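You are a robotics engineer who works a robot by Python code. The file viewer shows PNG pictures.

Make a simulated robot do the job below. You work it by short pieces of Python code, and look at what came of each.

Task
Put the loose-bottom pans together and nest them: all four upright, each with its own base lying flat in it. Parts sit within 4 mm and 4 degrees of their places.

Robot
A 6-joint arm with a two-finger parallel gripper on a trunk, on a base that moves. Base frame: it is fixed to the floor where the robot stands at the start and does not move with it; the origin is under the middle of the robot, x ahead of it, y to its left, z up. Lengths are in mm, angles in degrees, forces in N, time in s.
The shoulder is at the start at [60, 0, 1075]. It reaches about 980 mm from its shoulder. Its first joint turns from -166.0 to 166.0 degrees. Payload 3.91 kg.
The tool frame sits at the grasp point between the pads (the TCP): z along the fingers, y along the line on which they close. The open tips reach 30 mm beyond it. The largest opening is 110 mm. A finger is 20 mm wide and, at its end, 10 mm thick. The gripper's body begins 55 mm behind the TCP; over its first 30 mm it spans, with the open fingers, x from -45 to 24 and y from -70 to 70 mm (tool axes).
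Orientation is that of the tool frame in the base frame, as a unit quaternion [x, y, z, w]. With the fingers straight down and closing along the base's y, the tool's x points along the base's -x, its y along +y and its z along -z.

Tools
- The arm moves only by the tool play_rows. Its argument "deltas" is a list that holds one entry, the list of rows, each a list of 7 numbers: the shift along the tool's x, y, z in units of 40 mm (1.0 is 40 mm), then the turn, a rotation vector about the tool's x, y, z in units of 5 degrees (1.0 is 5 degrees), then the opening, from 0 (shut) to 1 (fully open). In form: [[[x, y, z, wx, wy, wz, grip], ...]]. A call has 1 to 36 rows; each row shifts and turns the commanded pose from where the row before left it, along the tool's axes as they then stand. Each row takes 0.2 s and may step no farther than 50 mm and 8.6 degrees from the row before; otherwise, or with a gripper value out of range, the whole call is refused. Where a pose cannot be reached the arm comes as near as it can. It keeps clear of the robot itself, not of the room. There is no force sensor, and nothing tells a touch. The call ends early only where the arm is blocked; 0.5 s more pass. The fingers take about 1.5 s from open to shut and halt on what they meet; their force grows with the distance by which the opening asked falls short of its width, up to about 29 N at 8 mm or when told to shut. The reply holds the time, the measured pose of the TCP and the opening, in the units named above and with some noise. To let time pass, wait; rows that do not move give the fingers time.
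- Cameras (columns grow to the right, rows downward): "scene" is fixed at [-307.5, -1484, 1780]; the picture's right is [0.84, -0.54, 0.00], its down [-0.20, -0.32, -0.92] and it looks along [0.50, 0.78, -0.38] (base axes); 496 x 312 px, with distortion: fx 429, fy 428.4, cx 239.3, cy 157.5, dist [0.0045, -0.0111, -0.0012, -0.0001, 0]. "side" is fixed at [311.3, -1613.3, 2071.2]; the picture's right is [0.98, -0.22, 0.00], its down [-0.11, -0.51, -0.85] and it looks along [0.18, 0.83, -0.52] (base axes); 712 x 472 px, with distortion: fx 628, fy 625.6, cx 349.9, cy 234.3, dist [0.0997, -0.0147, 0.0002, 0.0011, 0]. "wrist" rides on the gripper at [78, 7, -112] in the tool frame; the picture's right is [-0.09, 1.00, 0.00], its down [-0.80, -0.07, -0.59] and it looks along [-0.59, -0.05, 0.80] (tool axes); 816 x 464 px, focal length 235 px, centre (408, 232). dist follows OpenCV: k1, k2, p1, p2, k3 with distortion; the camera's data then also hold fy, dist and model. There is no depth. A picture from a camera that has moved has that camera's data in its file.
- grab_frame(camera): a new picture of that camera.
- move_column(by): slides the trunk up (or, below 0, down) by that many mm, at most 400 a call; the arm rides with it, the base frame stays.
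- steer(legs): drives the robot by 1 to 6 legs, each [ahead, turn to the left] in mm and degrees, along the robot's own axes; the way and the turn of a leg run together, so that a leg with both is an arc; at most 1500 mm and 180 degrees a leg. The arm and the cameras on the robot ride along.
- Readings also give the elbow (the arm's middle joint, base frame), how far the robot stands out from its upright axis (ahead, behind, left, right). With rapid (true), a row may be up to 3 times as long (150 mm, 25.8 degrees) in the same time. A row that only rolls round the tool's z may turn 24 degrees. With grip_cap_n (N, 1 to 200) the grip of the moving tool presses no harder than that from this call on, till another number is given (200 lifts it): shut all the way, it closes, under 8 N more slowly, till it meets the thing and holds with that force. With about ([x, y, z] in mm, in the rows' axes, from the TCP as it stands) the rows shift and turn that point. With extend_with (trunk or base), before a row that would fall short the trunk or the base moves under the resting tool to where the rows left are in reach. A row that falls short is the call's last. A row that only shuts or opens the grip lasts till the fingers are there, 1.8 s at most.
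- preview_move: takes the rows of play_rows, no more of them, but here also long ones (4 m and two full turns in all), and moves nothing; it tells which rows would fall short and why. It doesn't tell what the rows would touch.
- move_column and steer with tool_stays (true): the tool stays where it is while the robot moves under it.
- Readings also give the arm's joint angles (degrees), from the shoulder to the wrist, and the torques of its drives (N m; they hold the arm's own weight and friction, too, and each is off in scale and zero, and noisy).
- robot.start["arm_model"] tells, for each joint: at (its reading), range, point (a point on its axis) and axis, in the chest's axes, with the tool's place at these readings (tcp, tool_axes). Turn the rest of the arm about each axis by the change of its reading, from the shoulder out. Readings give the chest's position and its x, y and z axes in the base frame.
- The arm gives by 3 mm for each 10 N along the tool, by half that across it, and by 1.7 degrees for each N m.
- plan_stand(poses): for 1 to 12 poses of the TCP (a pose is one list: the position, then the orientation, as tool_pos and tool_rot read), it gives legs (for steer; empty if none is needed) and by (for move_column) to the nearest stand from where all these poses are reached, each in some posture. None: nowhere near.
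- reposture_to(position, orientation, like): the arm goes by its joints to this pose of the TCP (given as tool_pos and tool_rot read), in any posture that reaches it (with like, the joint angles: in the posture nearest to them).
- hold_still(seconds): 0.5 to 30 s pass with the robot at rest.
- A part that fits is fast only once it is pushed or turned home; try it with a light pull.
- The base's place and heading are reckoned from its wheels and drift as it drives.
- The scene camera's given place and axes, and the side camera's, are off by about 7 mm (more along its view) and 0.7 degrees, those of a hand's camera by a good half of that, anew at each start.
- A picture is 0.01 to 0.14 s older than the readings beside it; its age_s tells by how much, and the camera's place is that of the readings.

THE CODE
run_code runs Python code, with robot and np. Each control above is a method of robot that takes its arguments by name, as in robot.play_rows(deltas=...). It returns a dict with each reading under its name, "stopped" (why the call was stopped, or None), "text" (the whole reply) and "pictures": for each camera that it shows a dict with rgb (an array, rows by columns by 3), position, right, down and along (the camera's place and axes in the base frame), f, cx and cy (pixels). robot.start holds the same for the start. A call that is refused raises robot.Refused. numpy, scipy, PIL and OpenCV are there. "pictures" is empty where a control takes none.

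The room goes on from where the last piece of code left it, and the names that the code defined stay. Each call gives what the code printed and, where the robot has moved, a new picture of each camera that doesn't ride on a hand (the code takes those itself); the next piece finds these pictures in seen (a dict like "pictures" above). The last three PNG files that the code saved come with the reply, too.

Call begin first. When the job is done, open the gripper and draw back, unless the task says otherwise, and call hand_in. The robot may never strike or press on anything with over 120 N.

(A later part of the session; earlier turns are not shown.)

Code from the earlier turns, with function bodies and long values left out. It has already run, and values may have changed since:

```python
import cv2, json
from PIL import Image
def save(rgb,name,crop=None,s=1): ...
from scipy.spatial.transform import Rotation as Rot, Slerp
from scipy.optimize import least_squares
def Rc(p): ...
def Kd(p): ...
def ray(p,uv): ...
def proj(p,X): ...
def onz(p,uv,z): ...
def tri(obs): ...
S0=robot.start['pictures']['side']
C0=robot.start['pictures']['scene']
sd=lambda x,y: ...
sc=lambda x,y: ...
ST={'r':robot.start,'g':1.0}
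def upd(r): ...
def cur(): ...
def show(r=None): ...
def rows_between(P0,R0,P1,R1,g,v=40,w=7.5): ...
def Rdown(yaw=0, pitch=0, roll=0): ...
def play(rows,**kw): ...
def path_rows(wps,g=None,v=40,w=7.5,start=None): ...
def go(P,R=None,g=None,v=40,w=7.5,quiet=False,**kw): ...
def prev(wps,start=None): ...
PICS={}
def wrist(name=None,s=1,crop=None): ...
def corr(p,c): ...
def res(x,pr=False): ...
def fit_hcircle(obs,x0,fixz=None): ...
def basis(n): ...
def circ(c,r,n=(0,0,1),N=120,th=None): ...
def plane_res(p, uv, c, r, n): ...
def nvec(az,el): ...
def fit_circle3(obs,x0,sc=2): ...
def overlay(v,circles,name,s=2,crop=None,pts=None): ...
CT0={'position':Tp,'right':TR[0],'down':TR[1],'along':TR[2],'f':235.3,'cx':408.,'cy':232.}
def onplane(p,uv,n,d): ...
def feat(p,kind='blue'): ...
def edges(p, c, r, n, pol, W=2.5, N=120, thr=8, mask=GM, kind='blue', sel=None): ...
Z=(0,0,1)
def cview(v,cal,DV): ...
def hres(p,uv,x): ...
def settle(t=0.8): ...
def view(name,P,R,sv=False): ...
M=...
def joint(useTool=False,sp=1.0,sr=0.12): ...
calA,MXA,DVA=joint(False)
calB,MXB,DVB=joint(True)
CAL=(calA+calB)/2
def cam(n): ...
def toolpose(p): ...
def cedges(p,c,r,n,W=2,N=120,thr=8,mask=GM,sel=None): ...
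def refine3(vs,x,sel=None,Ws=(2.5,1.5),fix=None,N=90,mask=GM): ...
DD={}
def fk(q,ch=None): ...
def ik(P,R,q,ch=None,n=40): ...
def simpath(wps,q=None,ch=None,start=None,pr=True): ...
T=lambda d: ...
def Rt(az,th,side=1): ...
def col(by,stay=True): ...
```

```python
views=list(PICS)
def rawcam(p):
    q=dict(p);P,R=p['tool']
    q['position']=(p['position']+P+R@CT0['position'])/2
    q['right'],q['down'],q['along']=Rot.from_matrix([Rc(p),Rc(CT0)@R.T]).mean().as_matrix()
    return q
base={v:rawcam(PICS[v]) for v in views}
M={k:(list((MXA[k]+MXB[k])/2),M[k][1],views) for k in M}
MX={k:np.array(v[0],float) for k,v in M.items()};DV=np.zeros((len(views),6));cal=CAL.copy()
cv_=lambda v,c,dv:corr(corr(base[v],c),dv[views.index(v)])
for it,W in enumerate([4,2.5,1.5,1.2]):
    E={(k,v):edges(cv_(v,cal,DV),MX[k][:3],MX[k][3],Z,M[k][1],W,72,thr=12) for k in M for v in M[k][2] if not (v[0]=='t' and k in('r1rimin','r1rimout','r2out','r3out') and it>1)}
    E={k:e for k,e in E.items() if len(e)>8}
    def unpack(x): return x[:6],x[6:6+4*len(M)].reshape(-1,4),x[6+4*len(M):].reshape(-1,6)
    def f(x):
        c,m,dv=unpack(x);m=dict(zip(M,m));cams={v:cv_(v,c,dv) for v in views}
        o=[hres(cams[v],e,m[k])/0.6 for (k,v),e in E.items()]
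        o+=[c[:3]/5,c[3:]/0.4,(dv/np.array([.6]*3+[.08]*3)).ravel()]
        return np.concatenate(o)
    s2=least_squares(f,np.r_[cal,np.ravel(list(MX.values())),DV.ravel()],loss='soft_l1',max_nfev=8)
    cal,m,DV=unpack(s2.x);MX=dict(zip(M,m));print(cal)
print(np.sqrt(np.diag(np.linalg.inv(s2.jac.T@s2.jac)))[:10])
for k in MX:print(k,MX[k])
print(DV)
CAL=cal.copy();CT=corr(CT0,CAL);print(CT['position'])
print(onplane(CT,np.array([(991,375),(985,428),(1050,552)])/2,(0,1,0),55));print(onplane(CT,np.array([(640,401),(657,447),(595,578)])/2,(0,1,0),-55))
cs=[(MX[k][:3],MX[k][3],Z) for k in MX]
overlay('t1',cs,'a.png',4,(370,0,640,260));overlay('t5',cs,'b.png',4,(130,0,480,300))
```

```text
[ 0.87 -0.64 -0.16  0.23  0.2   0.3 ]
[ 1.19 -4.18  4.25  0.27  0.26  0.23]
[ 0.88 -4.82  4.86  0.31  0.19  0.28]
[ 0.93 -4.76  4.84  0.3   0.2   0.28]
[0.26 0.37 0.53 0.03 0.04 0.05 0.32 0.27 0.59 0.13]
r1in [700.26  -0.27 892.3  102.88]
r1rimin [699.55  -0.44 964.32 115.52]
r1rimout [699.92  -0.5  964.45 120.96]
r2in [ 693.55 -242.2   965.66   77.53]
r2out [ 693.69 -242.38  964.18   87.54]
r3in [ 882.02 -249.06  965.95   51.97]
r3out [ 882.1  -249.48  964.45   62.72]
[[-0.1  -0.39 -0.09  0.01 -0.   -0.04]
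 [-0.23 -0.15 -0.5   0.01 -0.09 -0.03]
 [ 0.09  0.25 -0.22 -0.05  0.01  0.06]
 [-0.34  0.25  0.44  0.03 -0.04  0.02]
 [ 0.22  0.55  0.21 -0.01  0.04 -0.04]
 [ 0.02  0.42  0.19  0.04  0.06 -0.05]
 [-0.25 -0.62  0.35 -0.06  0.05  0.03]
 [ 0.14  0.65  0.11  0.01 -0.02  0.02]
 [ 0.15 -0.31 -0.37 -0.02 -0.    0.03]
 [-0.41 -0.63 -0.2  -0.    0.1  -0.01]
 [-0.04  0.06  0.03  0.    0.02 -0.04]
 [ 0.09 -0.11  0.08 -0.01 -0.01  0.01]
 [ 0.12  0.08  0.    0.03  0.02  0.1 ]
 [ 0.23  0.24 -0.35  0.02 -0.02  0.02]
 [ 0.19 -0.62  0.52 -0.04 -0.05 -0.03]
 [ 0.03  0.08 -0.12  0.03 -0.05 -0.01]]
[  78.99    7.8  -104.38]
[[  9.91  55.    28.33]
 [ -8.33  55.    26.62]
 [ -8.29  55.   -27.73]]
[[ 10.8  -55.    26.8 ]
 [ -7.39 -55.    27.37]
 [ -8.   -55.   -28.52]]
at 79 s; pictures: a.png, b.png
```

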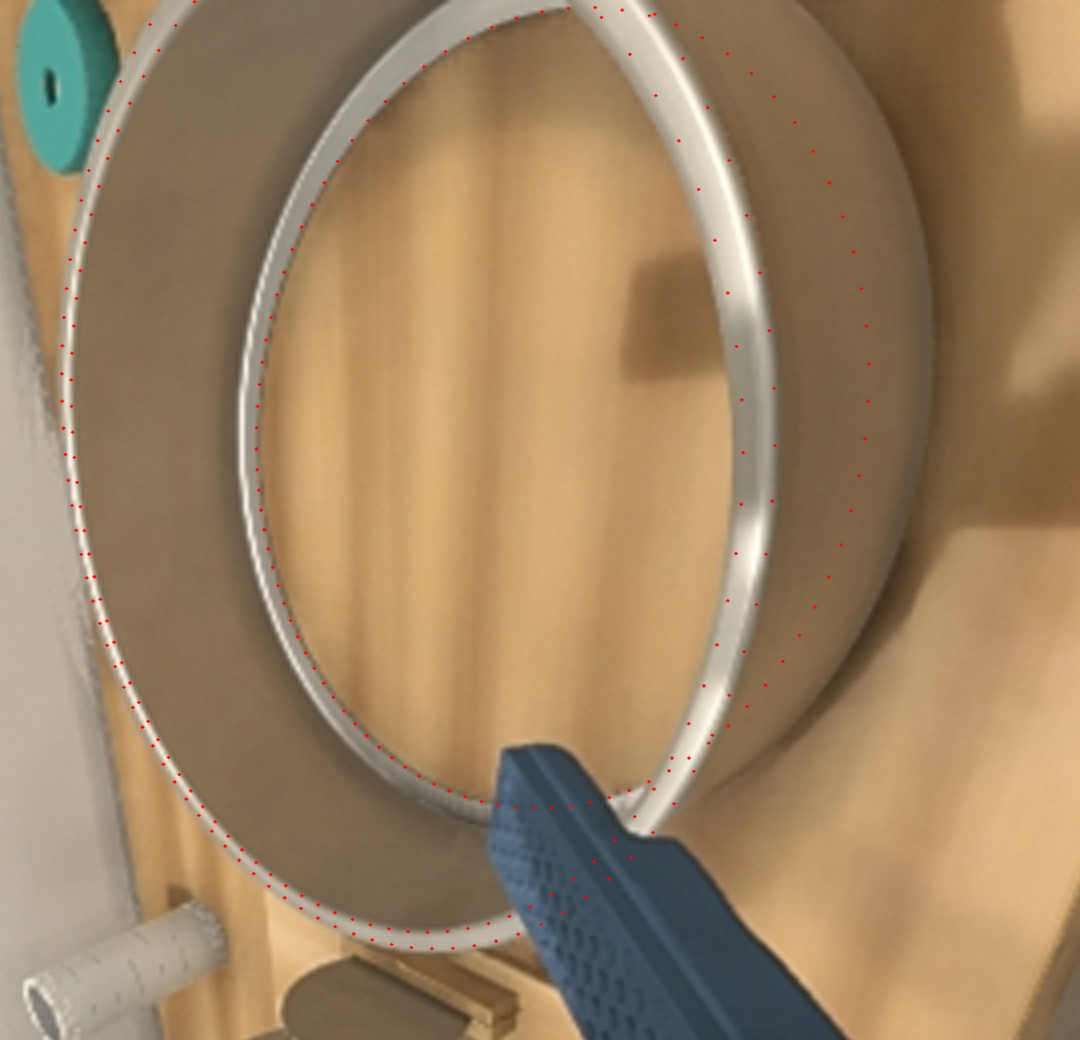

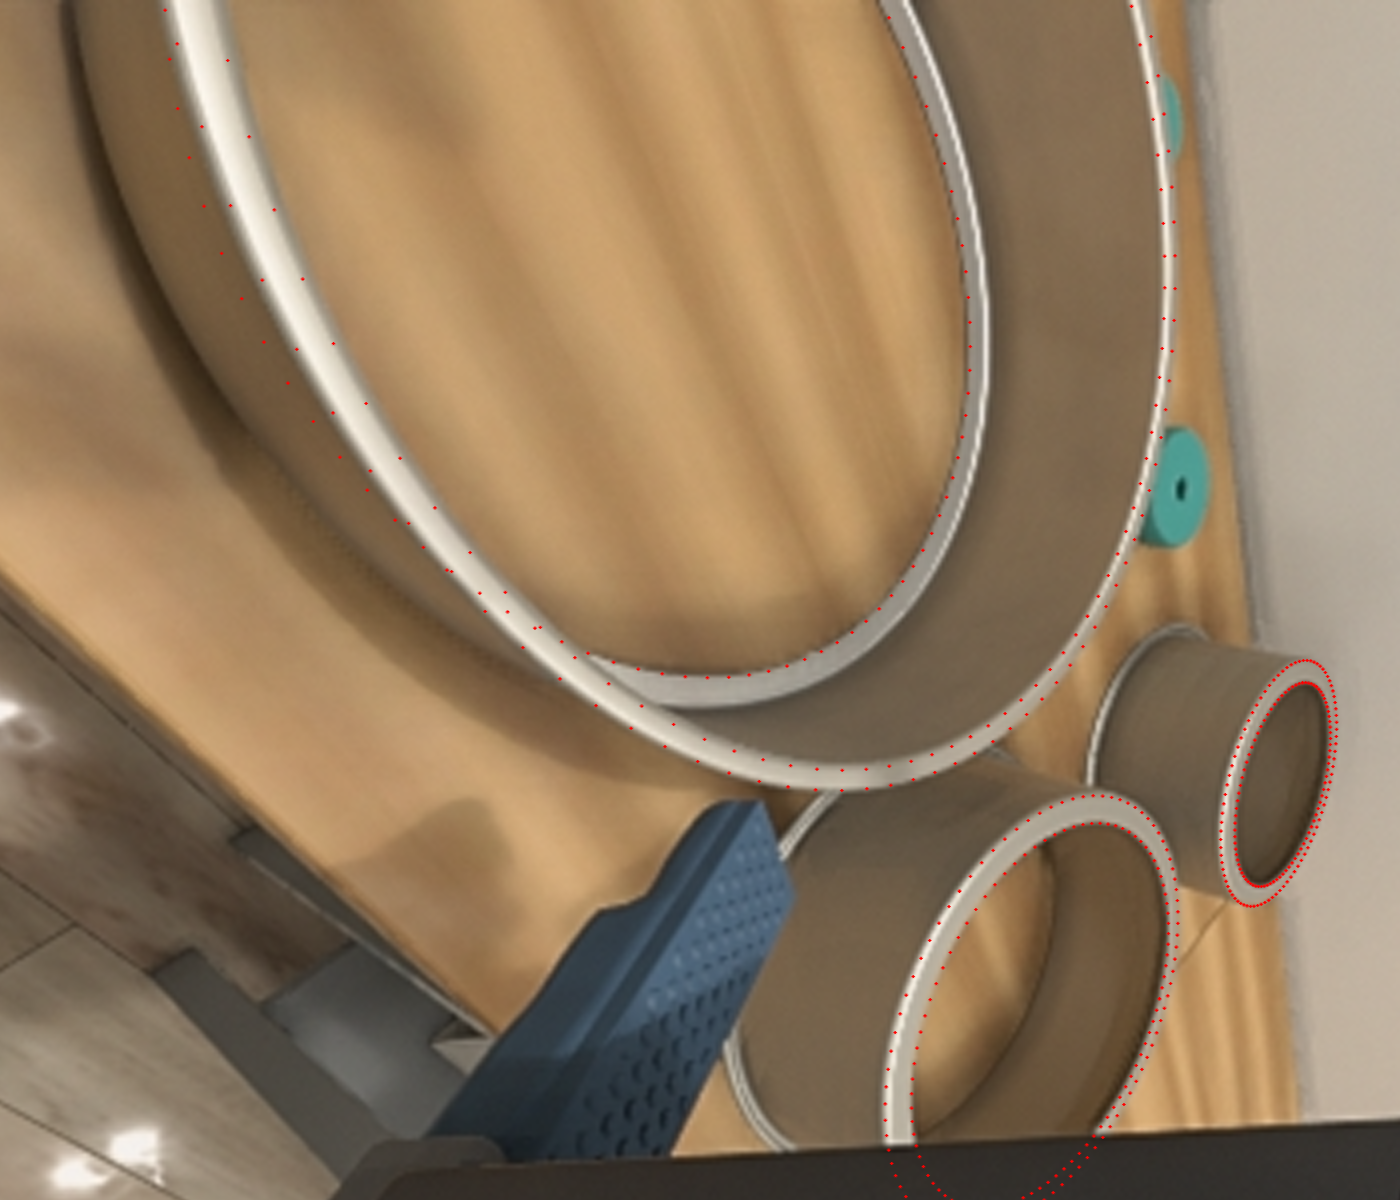

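```python
ZB=889.5;ZL=892.0;ZR=965.7;TIP=27.5
for k,zmin,vs in [(1,995,['v4','v7','v8','v9','v6','v10']),(2,970,['v4','v7','v8','v9','v10']),(3,945,['v4','v7','v8','v9','v10']),(4,925,['v4','v7','v8','v10','v6','t1'])]:
    x=DD[k][0].copy();x[2]-=6.5
    DD[k]=refine3(vs,x,sel=lambda X:X[2]>zmin);print(k,DD[k])
go((500,0,1170),Rdown(0,30))
col(340)
go((560,200,1230),Rdown(6),g=0.3)
go((673.5,305,1200),Rdown(6.2));settle()
p=wrist('d1a',2)
```

```text
1 (array([ 673.32,  305.5 , 1008.11,  112.39,   96.47,    0.15]), np.float64(0.3739653146360382), [5, 30, 43, 29, 4, 46])
2 (array([678.41, 260.73, 984.05,  86.35,  95.81,   0.93]), np.float64(0.3170146654080638), [17, 45, 47, 39, 49])
3 (array([682.86, 218.1 , 958.03,  61.41,  96.02,   0.48]), np.float64(0.39756639476152267), [40, 48, 46, 43, 52])
4 (array([687.67, 178.89, 933.15,  35.62,  95.35,  -0.82]), np.float64(0.30091798031499045), [51, 42, 52, 49, 50, 49])
t 81.9 pos [ 499.4    1.8 1169. ] x [-0.862, 0.0, -0.507] z [0.507, -0.006, -0.862] gap 110.3 q [-0.5, -1.2, 0.0, 62.7, -0.7, 88.1, 0.5] stop None
column [0.1, -0.2, 1073.1] None
t 87.4 pos [ 499.6    1.5 1167.8] x [-0.863, 0.005, -0.506] z [0.506, -0.005, -0.863] gap 110.3 q [-0.5, -7.2, 0.0, 123.3, -1.2, 33.5, 1.6] stop None
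t 89.1 pos [ 559.7  201.2 1230.4] x [-0.994, -0.112, 0.006] z [-0.006, -0.004, -1.0] gap 33.4 q [-21.9, 19.4, 0.0, 76.6, -0.1, 84.5, 15.5] stop None
t 91.2 pos [ 673.3  302.1 1201.8] x [-0.995, -0.104, -0.004] z [0.004, -0.002, -1.0] gap 33.4 q [-26.3, 48.1, 0.0, 33.2, -0.2, 98.4, 20.4] stop None
at 92 s; pictures: scene, side, d1a.png
```

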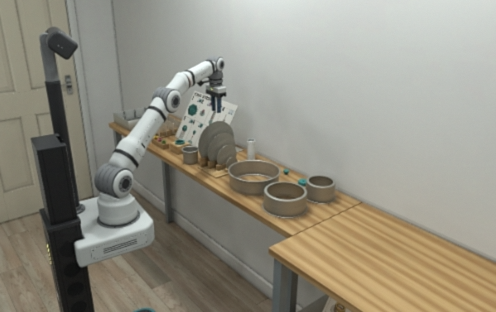

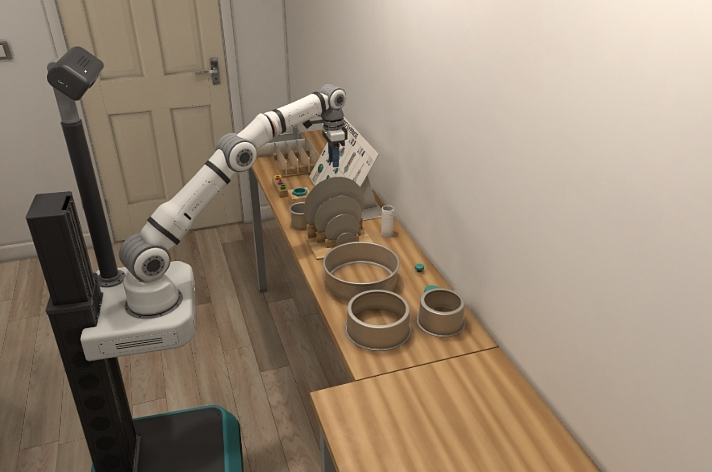

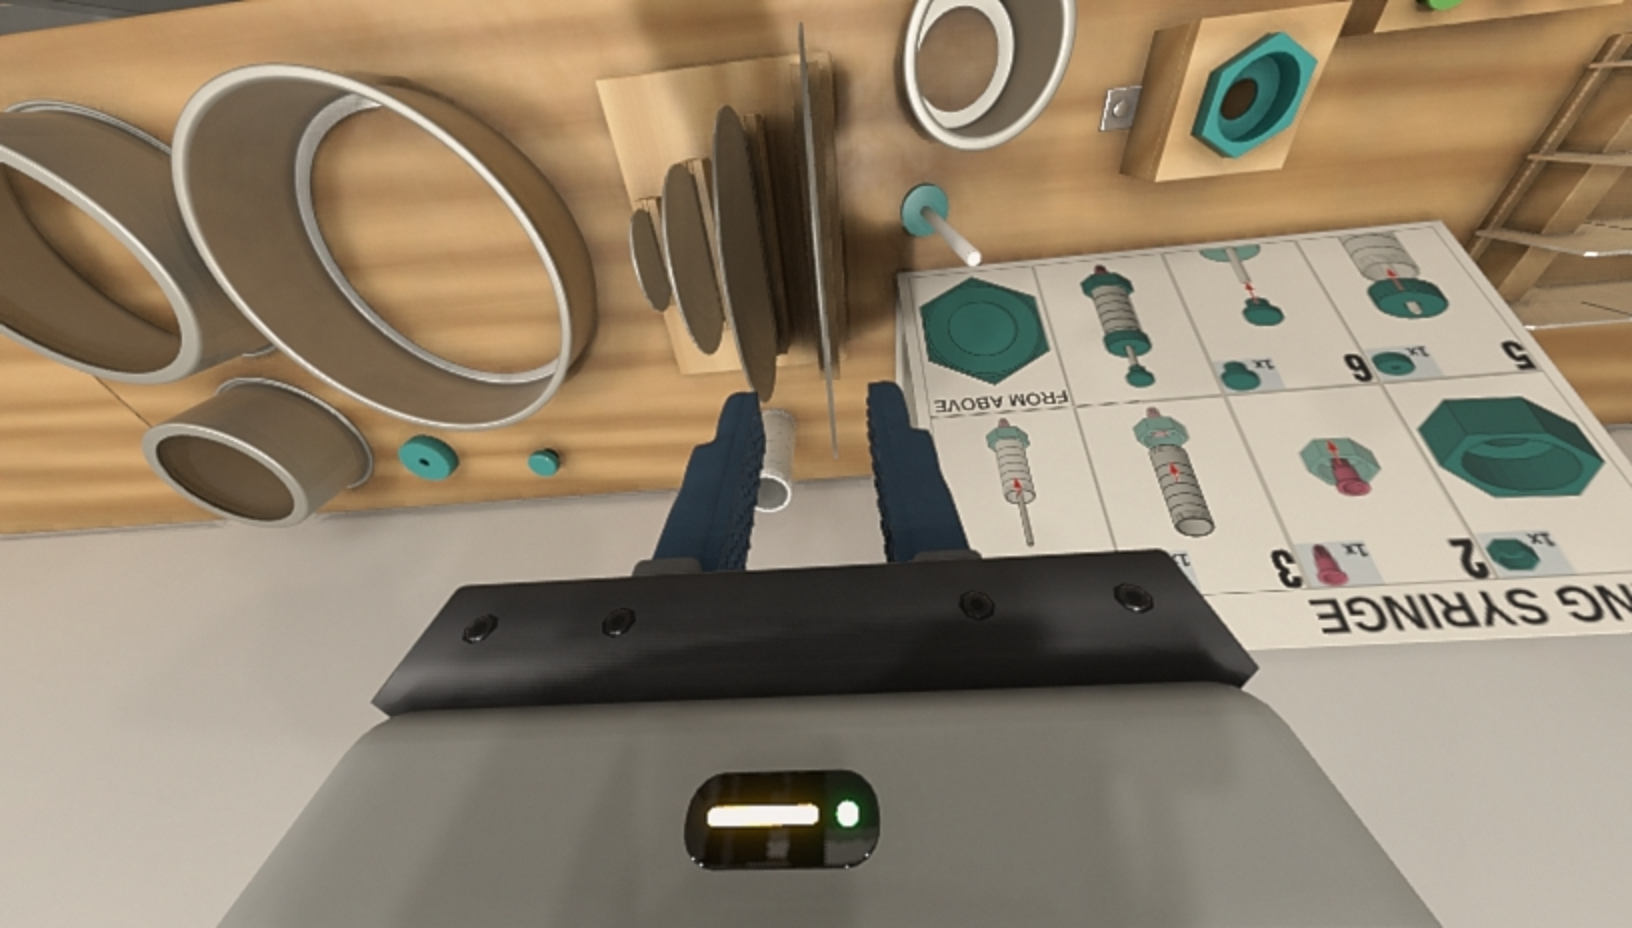

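```python
CMD={}
def sync(gain=1.0,p=None):
    P,R=toolpose(p) if p is not None else cur()
    if 'P' in CMD:
        dP=P-CMD['P'];dR=Rot.from_matrix(R@CMD['R'].T).as_rotvec()
        CMD['P']=CMD['P']+gain*dP;CMD['R']=Rot.from_rotvec(gain*dR).as_matrix()@CMD['R']
    else: CMD['P'],CMD['R']=P,R
def mv(wps,g=None,v=40,w=7.5,gain=0.4,st=0.6,quiet=False,**kw):
    if g is not None: ST['g']=g
    if isinstance(wps,tuple): wps=[wps]
    rows=path_rows(wps,v=v,w=w,start=(CMD['P'],CMD['R']))
    r=play(rows,**kw)
    for P1,R1 in wps:
        CMD['P']=np.array(P1,float)
        if R1 is not None: CMD['R']=R1
    stop=r['stopped']
    if st: settle(st)
    P,R=cur();dP=P-CMD['P'];dR=np.degrees(Rot.from_matrix(R@CMD['R'].T).as_rotvec())
    if not quiet: print('at',P,'err',dP,dR,'gap',ST['r']['finger_gap'],'q',ST['r']['joint angles'],'tq',ST['r']['joint torques'])
    if stop:
        sync(1.0);raise RuntimeError('stopped: '+str(stop))
    if gain: sync(gain)
def grip(g,n=1,**kw):
    ST['g']=g;r=play([[0,0,0,0,0,0,float(g)]]*n,**kw);settle(0.5);print('gap',ST['r']['finger_gap'],'pos',cur()[0],r['stopped'])
sync(1.0,PICS['d1a'])
mv(((673.4,305.3,1160),Rdown(6.2)),v=20)
p=wrist('d1b')
save(p['rgb'],'a.png',(330,0,490,300),4)
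q=cam(p)
print(toolpose(p)[0])
```

```text
at [ 673.   306.2 1160. ] err [-0.4  0.9  0. ] [ 0.22  0.13 -0.36] gap 33.4 q [-26.4, 46.3, 0.0, 43.1, 0.3, 90.7, 20.6] tq [0.14, -26.53, 0.0, -8.53, -0.05, -0.05, 0.04]
[ 672.99  305.84 1159.87]
at 94 s; pictures: scene, side, d1b.png, a.png
```

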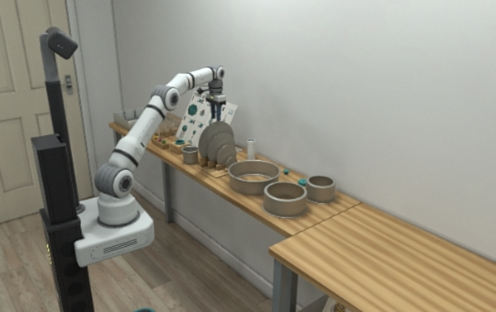

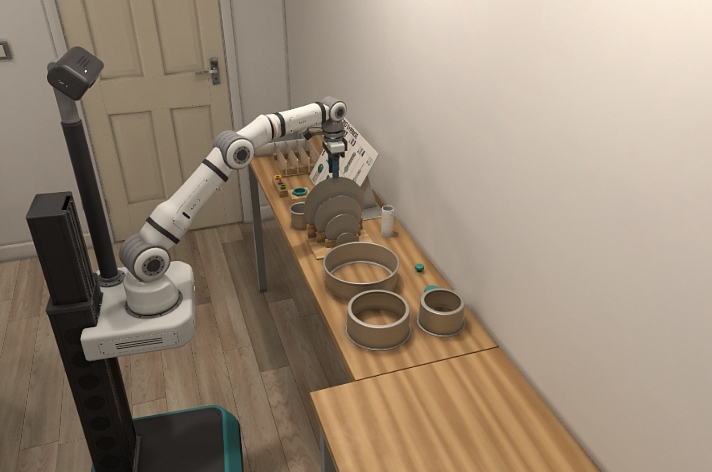

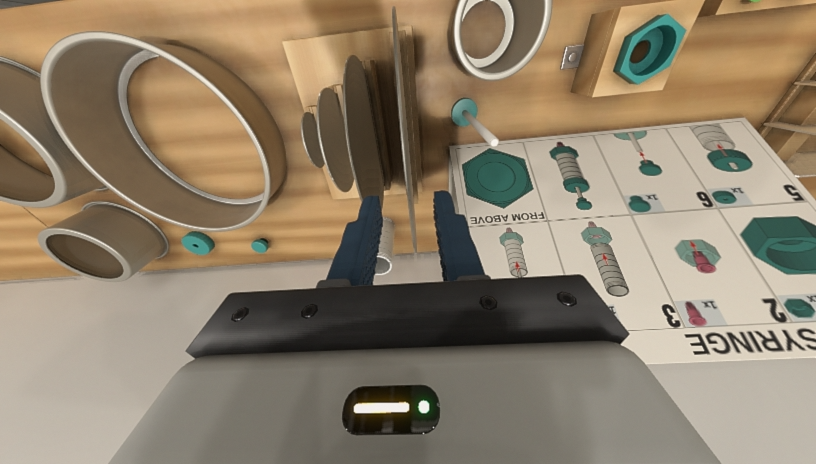

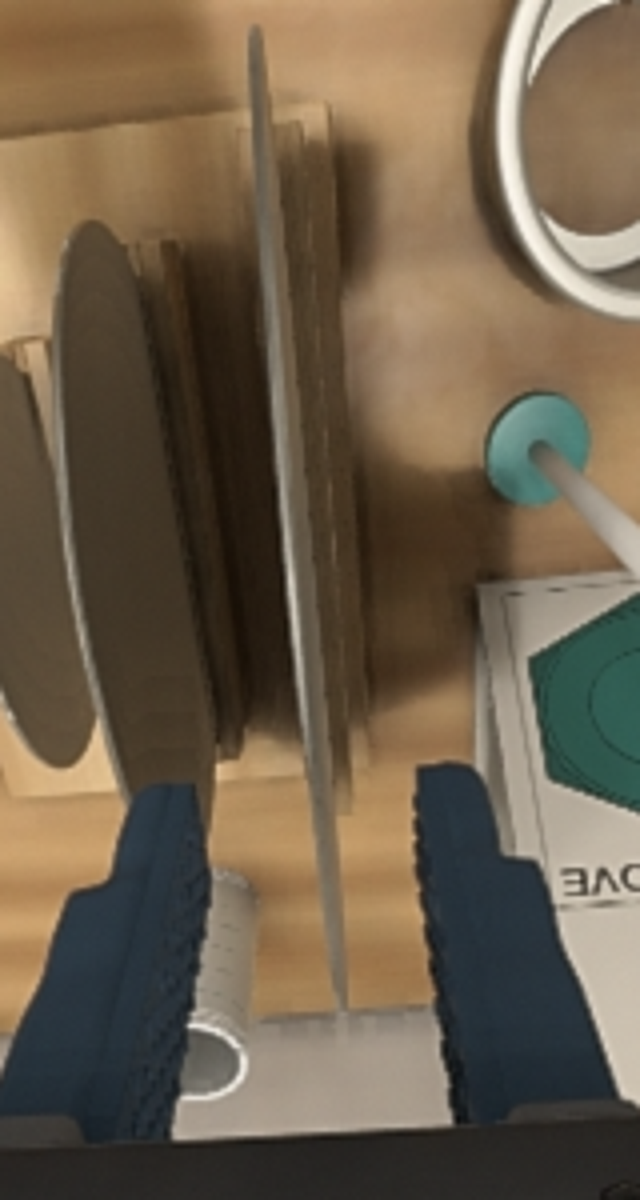

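```python
mv(((673.4,305.2,1112),Rdown(6.2)),v=15)
p=wrist('d1c');G1=toolpose(p)
grip(0)
mv(((673.4,305.2,1132),Rdown(6.2)),v=6,gain=0)
p=wrist('d1d');save(p['rgb'],'a.png',(250,0,570,300),4)
```

```text
at [ 674.4  307.4 1112. ] err [1.  2.2 0. ] [0.11 0.12 0.22] gap 33.4 q [-26.4, 46.0, 0.0, 51.0, 0.3, 83.0, 20.0] tq [0.19, -26.55, 0.03, -8.35, -0.05, -0.04, 0.06]
gap 1.8 pos [ 673.8  305.7 1111.1] None
at [ 673.1  305.  1131.8] err [-0.3 -0.2 -0.2] [-0.01  0.23  0.22] gap 1.7 q [-26.4, 45.9, 0.0, 48.2, 0.0, 86.0, 20.1] tq [-0.28, -28.07, -0.03, -9.57, 0.19, -0.17, 0.02]
at 99 s; pictures: scene, side, d1c.png, d1d.png, a.png
```

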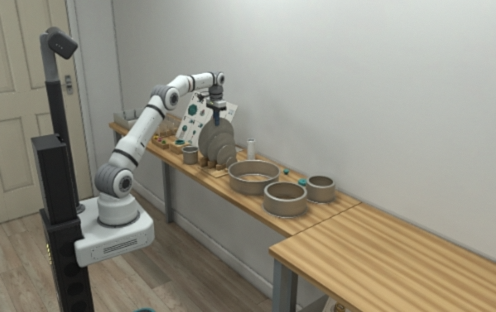

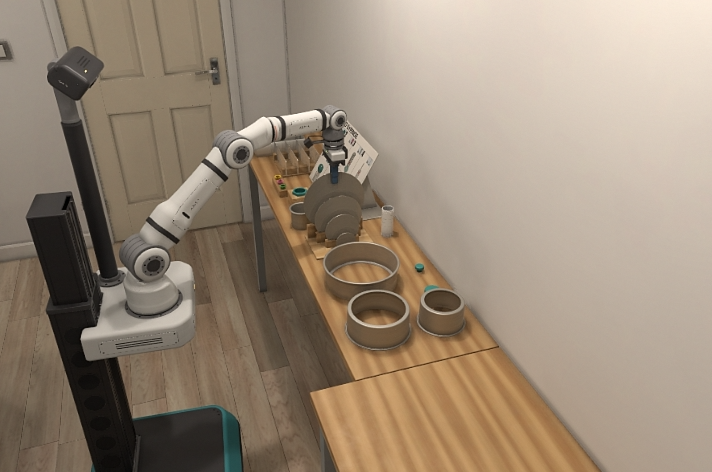

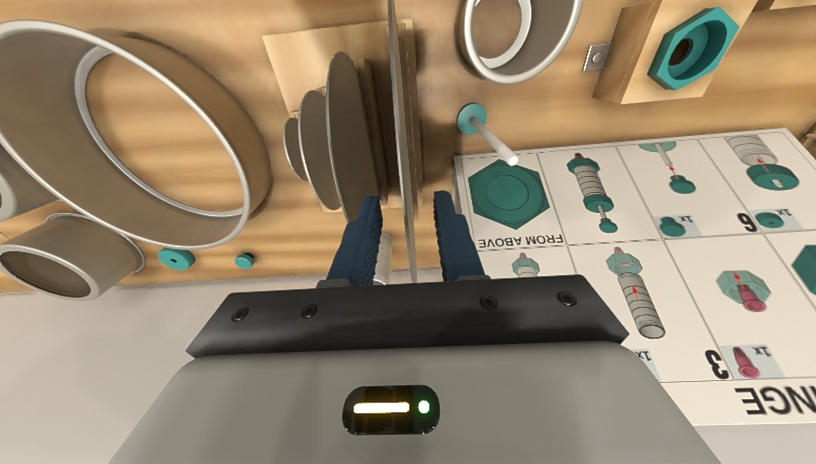

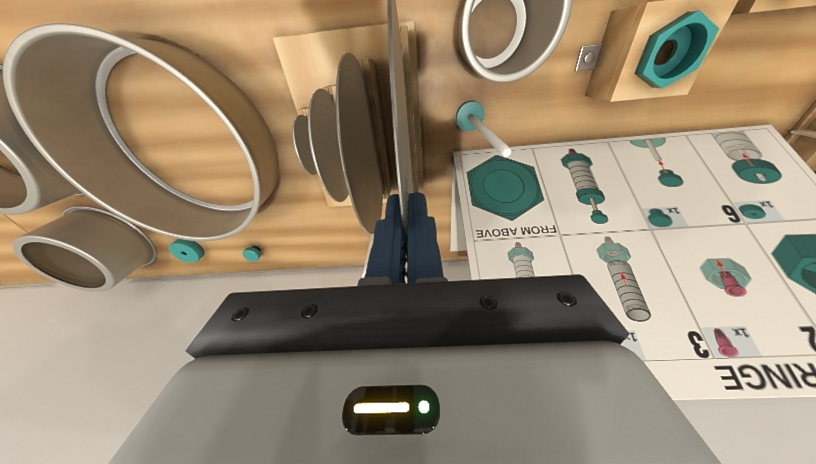

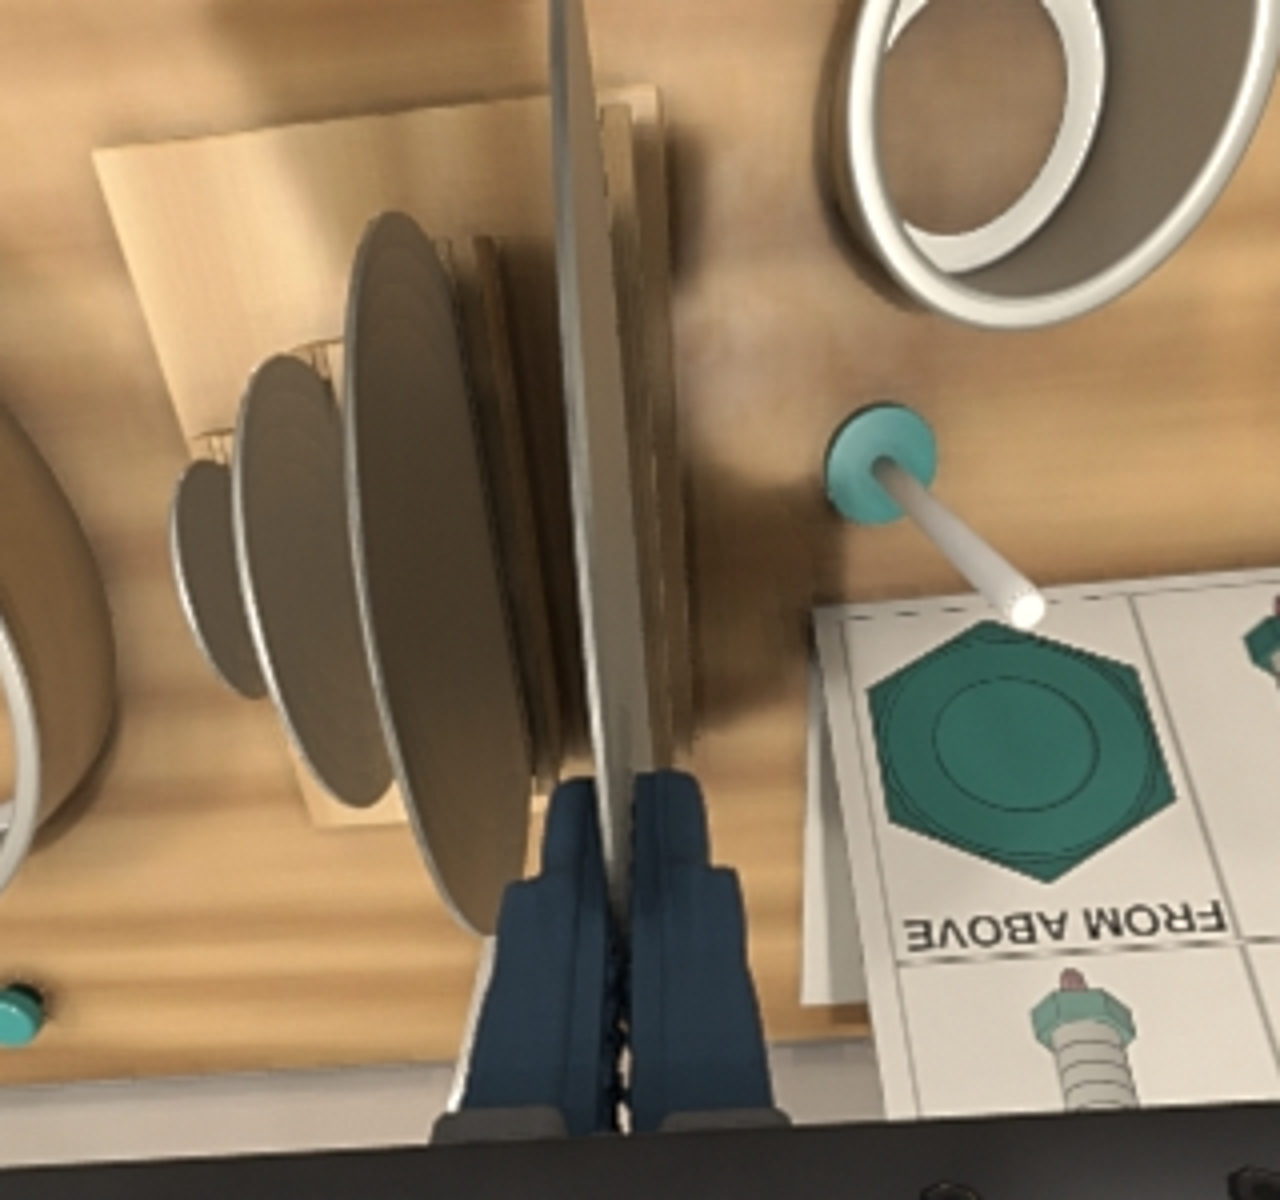

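```python
DC1=np.array([0,0,1111.5-1008.0])   # disc centre in the tool frame
wp=[((673.4,305.2,1200),Rdown(6.2)),((440,280,1200),Rdown(6.2)),((400,100,1220),Rdown(90)),((450,0,1200),Rt(0,50,-1))]
simpath(wp)
mv(wp[0],v=12,gain=0);mv(wp[1],v=25,gain=0);mv(wp[2:],v=25,w=5)
col(-340);settle();sync(1.0)
mv(((520,0,1150),Rt(0,30,-1)),v=20,w=4)
p=wrist('d1e',2)
```

```text
[ 673.  305. 1200.] q [-27.  48.   0.  33.   0.  99.  20.] maxstep 6.4 err 0.0 min|q6| 90  elbow [ 351.  144. 1312.]
[ 440.  280. 1200.] q [-36.  10.   0.  95.   0.  75.  30.] maxstep 11.2 err 0.0 min|q6| 75  elbow [ 145.   62. 1463.]
[ 400.  100. 1220.] q [-16.  -8.   0. 111.   0.  76. -74.] maxstep 5.5 err 0.0 min|q6| 75  elbow [  47.   -4. 1476.]
[ 450.    0. 1200.] q [ -0. -20.   0. 132.  -0.  27. -90.] maxstep 5.6 err 0.0 min|q6| 27  elbow [ -38.   -0. 1464.]
at [ 674.   305.  1199.6] err [ 0.6 -0.2 -0.4] [0.22 0.13 0.22] gap 1.7 q [-26.3, 48.8, 0.0, 32.1, 0.3, 99.1, 20.0] tq [0.21, -28.52, -0.02, -8.76, -0.05, -0.06, 0.07]
at [ 439.   279.  1200.9] err [-1.  -1.   0.9] [0.22 0.13 0.22] gap 1.7 q [-36.2, 9.5, 0.0, 95.2, 0.3, 75.3, 29.8] tq [0.13, -14.85, 0.11, -9.45, -0.05, -0.06, 0.07]
at [ 451.5    0.4 1199.9] err [ 1.5  0.4 -0.1] [ 0.11  0.31 -0.3 ] gap 1.7 q [-0.1, -19.4, 0.0, 131.9, -0.4, 27.8, -89.3] tq [0.13, -4.15, 0.01, -10.14, -0.1, -1.23, 0.04]
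column [0.9, -0.5, 737.1] None
t 116.2 pos [ 448.9   -0.1 1200.1] x [0.005, -1.0, -0.003] z [0.644, 0.005, -0.765] gap 1.7 q [0.3, -11.3, 0.0, 70.8, 0.5, 80.5, -90.3] stop None
at [ 521.9    0.1 1149.5] err [ 1.9  0.1 -0.5] [-0.06  0.13 -0.22] gap 1.7 q [-0.1, -15.2, 0.0, 92.3, -0.5, 43.0, -89.6] tq [0.42, -6.32, -0.02, -10.27, -0.11, -1.63, 0.01]
at 119 s; pictures: scene, side, d1e.png
```

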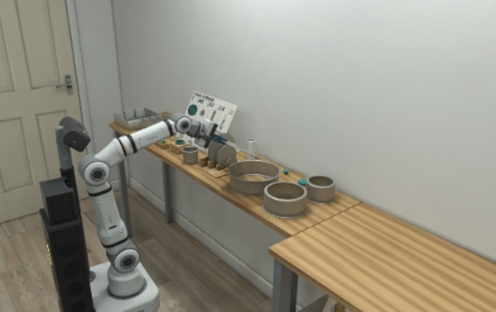

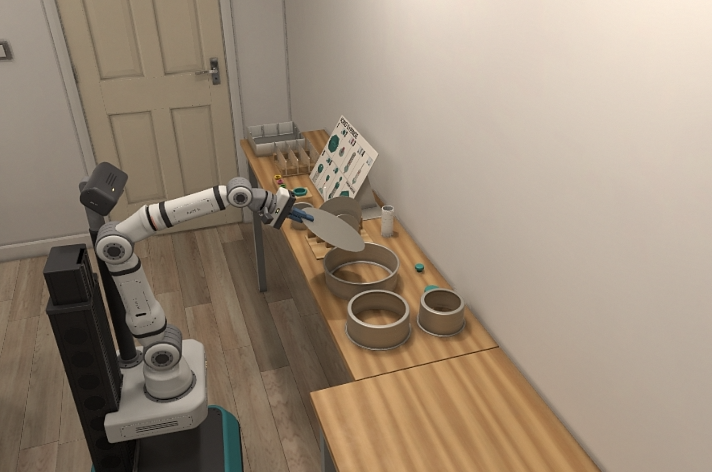

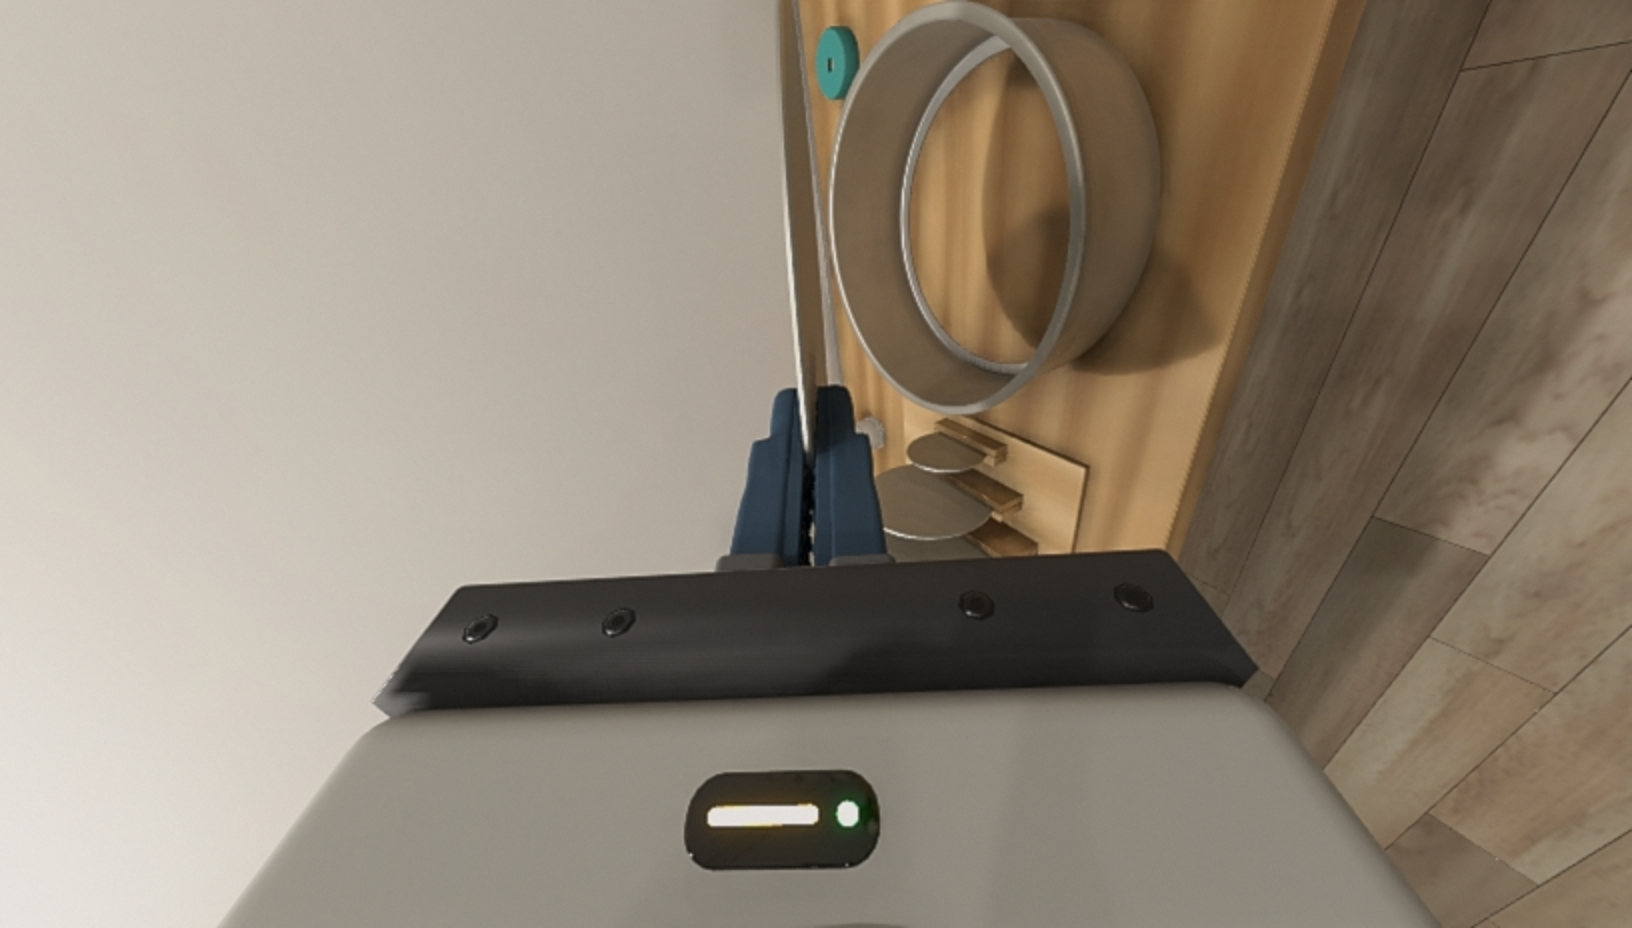

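```python
def draw(p,curves,name,s=4,crop=None,col=(255,0,0)):
    im=cv2.resize(p['rgb'],None,fx=s,fy=s,interpolation=cv2.INTER_CUBIC)
    cols=[(255,0,0),(0,200,0),(0,0,255),(255,0,255),(0,255,255)]
    for i,X in enumerate(curves):
        X=X[(X-p['position'])@p['along']>5]
        if len(X)==0: continue
        for u in proj(p,X)*s-0.5:
            if np.all(np.abs(u)<1e4): cv2.circle(im,(int(u[0]*16),int(u[1]*16)),16,cols[i%5] if col is None else col,-1,cv2.LINE_AA,4)
    if crop: im=im[int(crop[1]*s):int(crop[3]*s),int(crop[0]*s):int(crop[2]*s)]
    Image.fromarray(im).save(name)
def disc_tool(dc,r,sag=0,off=0,N=120):
    Rs=Rot.from_euler('x',-sag,degrees=True).as_matrix()   # sag>0 moves the far edge toward tool +y
    X=circ(dc+np.array([0,off,0]),r,(0,1,0),N);pv=np.array([0,0,10.])
    return (X-pv)@Rs.T+pv
pt=dict(CT);pt['rgb']=PICS['d1e']['rgb']
draw(pt,[disc_tool(DC1,111.5,0,1.3),disc_tool(DC1,111.5,0,-1.3)],'a.png',6,(360,0,450,250),None)
pt['rgb']=PICS['d1d']['rgb']
draw(pt,[disc_tool(DC1,111.5,0,1.3),disc_tool(DC1,111.5,0,-1.3)],'b.png',6,(360,0,450,250),None)
# calibrate the fixed cameras
FC={}
KN=[(MX['r2in'][:3],77.5,1),(MX['r3in'][:3],52,1),(MX['r2out'][:3],87.5,-1),(MX['r3out'][:3],62.7,-1)]
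pts3={'seam':np.array([583.7,-434.2,ZB]),'tube':np.array([856.9,261.4,999]),'rack':np.array([582,150,896]),'knob':np.array([902.7,13.1,908]),'ptn':np.array([858.7,395,1153]),'ptf':np.array([807.8,804.7,1155]),'r1':np.array([699.8,-0.4,964.5]),'r2':np.array([693.6,-242.3,965.5]),'r3':np.array([882,-249.3,965.5])}
ob={'side':{'seam':sd(470,1118),'tube':sd(591,432),'rack':sd(307,635),'knob':sd(717,663),'ptn':sd(555,216),'ptf':sd(408,60),'r1':sd(486,648),'r2':sd(553,829),'r3':sd(810,802)},
'scene':{'seam':sc(688,622),'tube':sc(524,241),'rack':sc(388,388),'knob':sc(665,360),'ptn':sc(471,103),'ptf':sc(298,45),'r1':sc(536,361),'r2':sc(660,446),'r3':sc(804,403)}}
for k,p0 in [('side',S0),('scene',C0)]:
    f=lambda c:np.r_[np.concatenate([proj(corr(p0,c),pts3[n])[0]-uv for n,uv in ob[k].items()])/0.5,c[:3]/7,c[3:]/0.7]
    s_=least_squares(f,np.zeros(6),loss='soft_l1');FC[k]=s_.x;print(k,s_.x,s_.fun[:-6]*.5)
def fcam(k,p=None): return corr(p or robot.grab_frame(camera=k)['pictures'][k],FC[k])
def w2(X,P=None,R=None):
    if P is None:P,R=CMD['P'],CMD['R']
    return X@R.T+P
R1C=np.array([699.9,-0.4])
draw(fcam('side'),[w2(disc_tool(DC1,111.5)),circ((*R1C,964.5),121),circ((693.6,-242.3,965.6),77.5)],'c.png',8,(260,180,420,330))
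```

```text
side [ -3.11   1.71 -10.65  -0.13   0.06  -0.19] [-1.    0.45 -0.52  0.48  0.54  0.05  0.67  0.39  0.29 -0.36 -0.26 -0.09 -0.25 -0.35  0.55 -0.02 -0.14 -0.52]
scene [ 1.13  2.3  -6.34  0.31  0.5   0.06] [ 0.46  0.15  0.04 -0.09 -1.07  0.73  0.34  0.64 -0.02 -0.08  0.11 -0.39 -0.1   0.01  0.13 -0.84 -0.47 -0.03]
at 119 s; pictures: a.png, b.png, c.png
```

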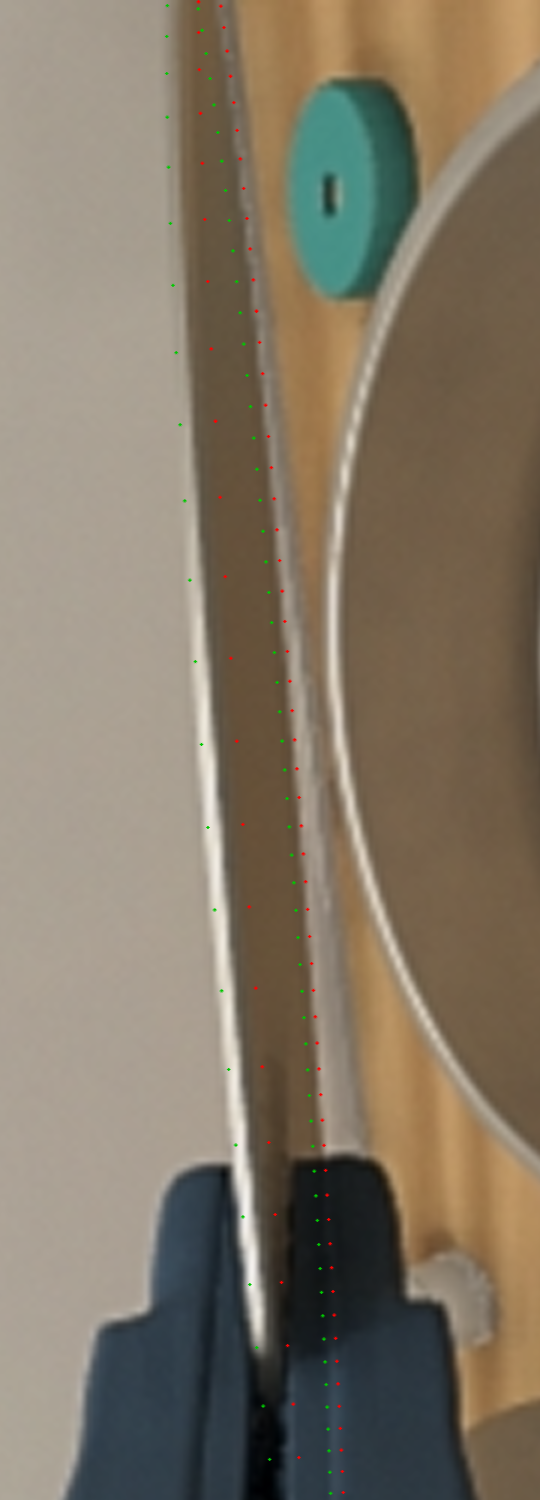

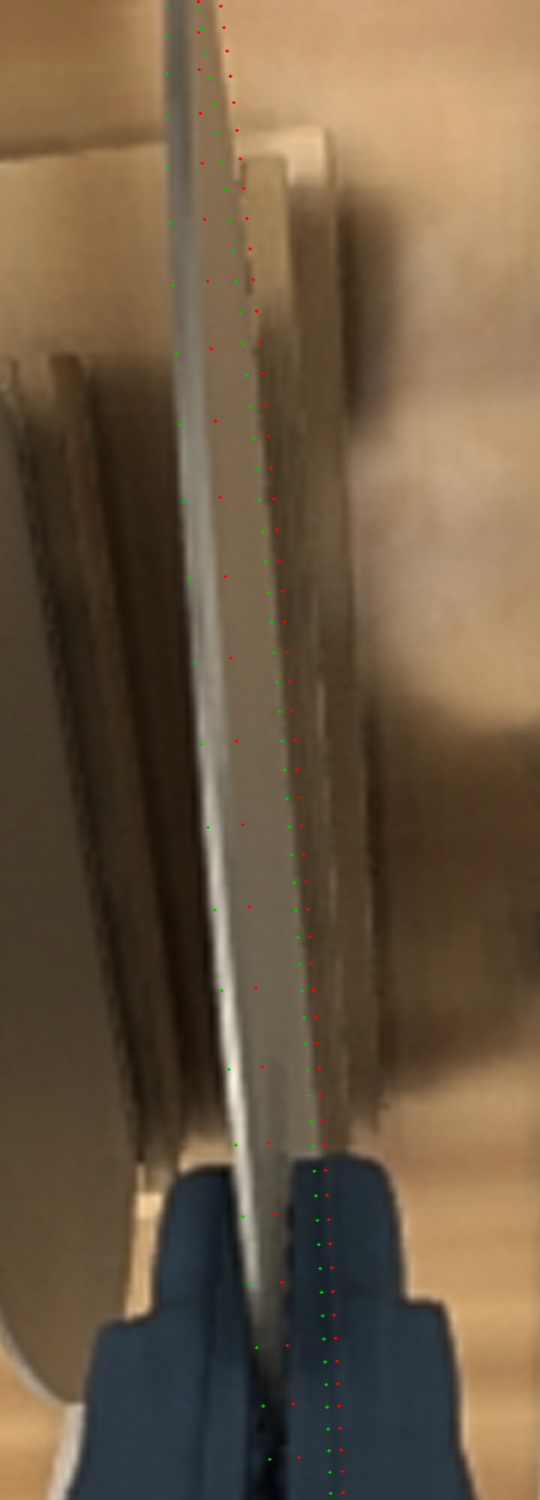

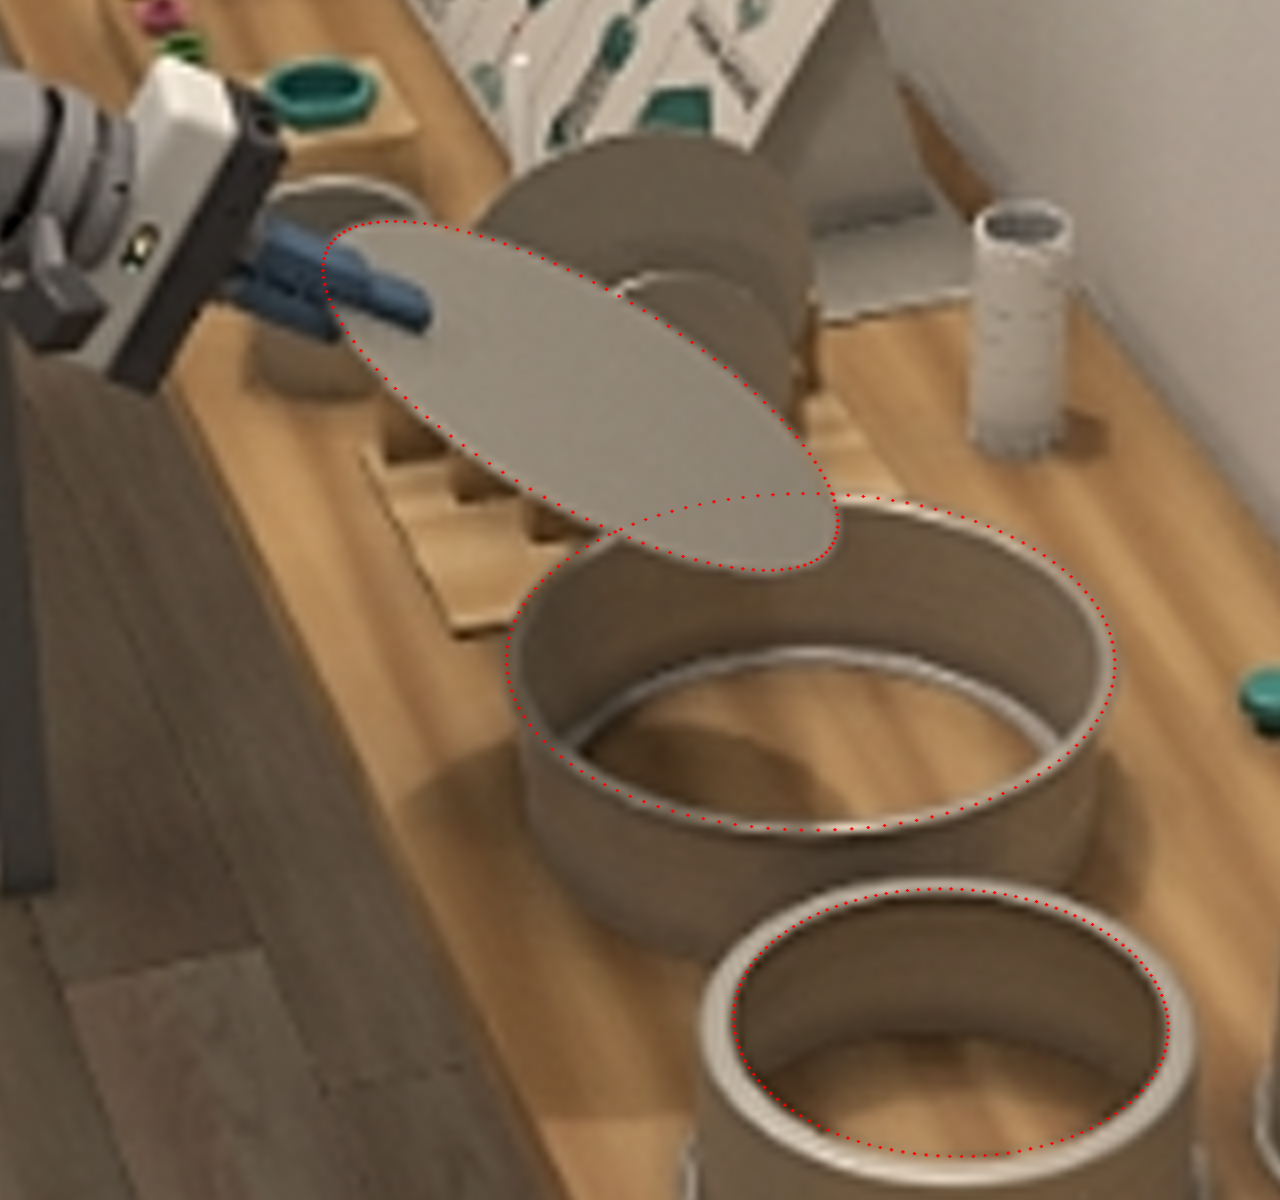

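```python
def ins_pose(C,r,dc,th,d,az,dz=0,side=-1,zl=ZL):
    R=Rt(az,th,side);h=np.array([np.cos(np.radians(az)),np.sin(np.radians(az)),0])
    cen=np.array([C[0],C[1],zl+1.0*np.cos(np.radians(th))+r*np.sin(np.radians(th))+dz])+d*h
    return cen-R@dc,R
mv(ins_pose(R1C,111.5,DC1,26,4,0,95),v=20,w=3)
mv(ins_pose(R1C,111.5,DC1,26,4,0,85),v=10,w=3)
mv(ins_pose(R1C,111.5,DC1,26,4,0,45),v=6,w=3,gain=0.2)
p=wrist('d1f');q=cam(p);P,R=toolpose(p)
draw(q,[w2(disc_tool(DC1,111.5),P,R),circ((*R1C,964.5),121),circ((*R1C,892.3),103)],'a.png',4,(330,0,680,290),None)
draw(fcam('side'),[w2(disc_tool(DC1,111.5),P,R)[::3],circ((*R1C,964.5),121,N=40)],'c.png',8,(270,195,420,310))
```

```text
at [ 611.9   -1.4 1081.2] err [ 1.03 -1.   -0.95] [-0.16  0.02 -0.2 ] gap 1.7 q [0.1, -5.9, 0.0, 96.7, -0.2, 25.4, -89.8] tq [0.2, -10.53, -0.02, -10.88, -0.11, -1.75, 0.04]
at [ 610.1   -0.8 1073.6] err [-0.77 -0.4   1.45] [-0.16  0.02 -0.2 ] gap 1.7 q [0.0, -6.1, 0.0, 98.2, -0.4, 24.0, -89.6] tq [0.22, -10.48, 0.07, -10.98, -0.1, -1.78, 0.03]
at [ 610.6   -1.3 1030.6] err [-0.27 -0.9  -1.55] [-0.16  0.02 -0.2 ] gap 1.7 q [0.1, -6.1, 0.0, 104.6, -0.4, 17.6, -89.5] tq [0.16, -10.68, 0.12, -10.73, -0.09, -1.75, 0.04]
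at 125 s; pictures: scene, side, d1f.png, a.png, c.png
```

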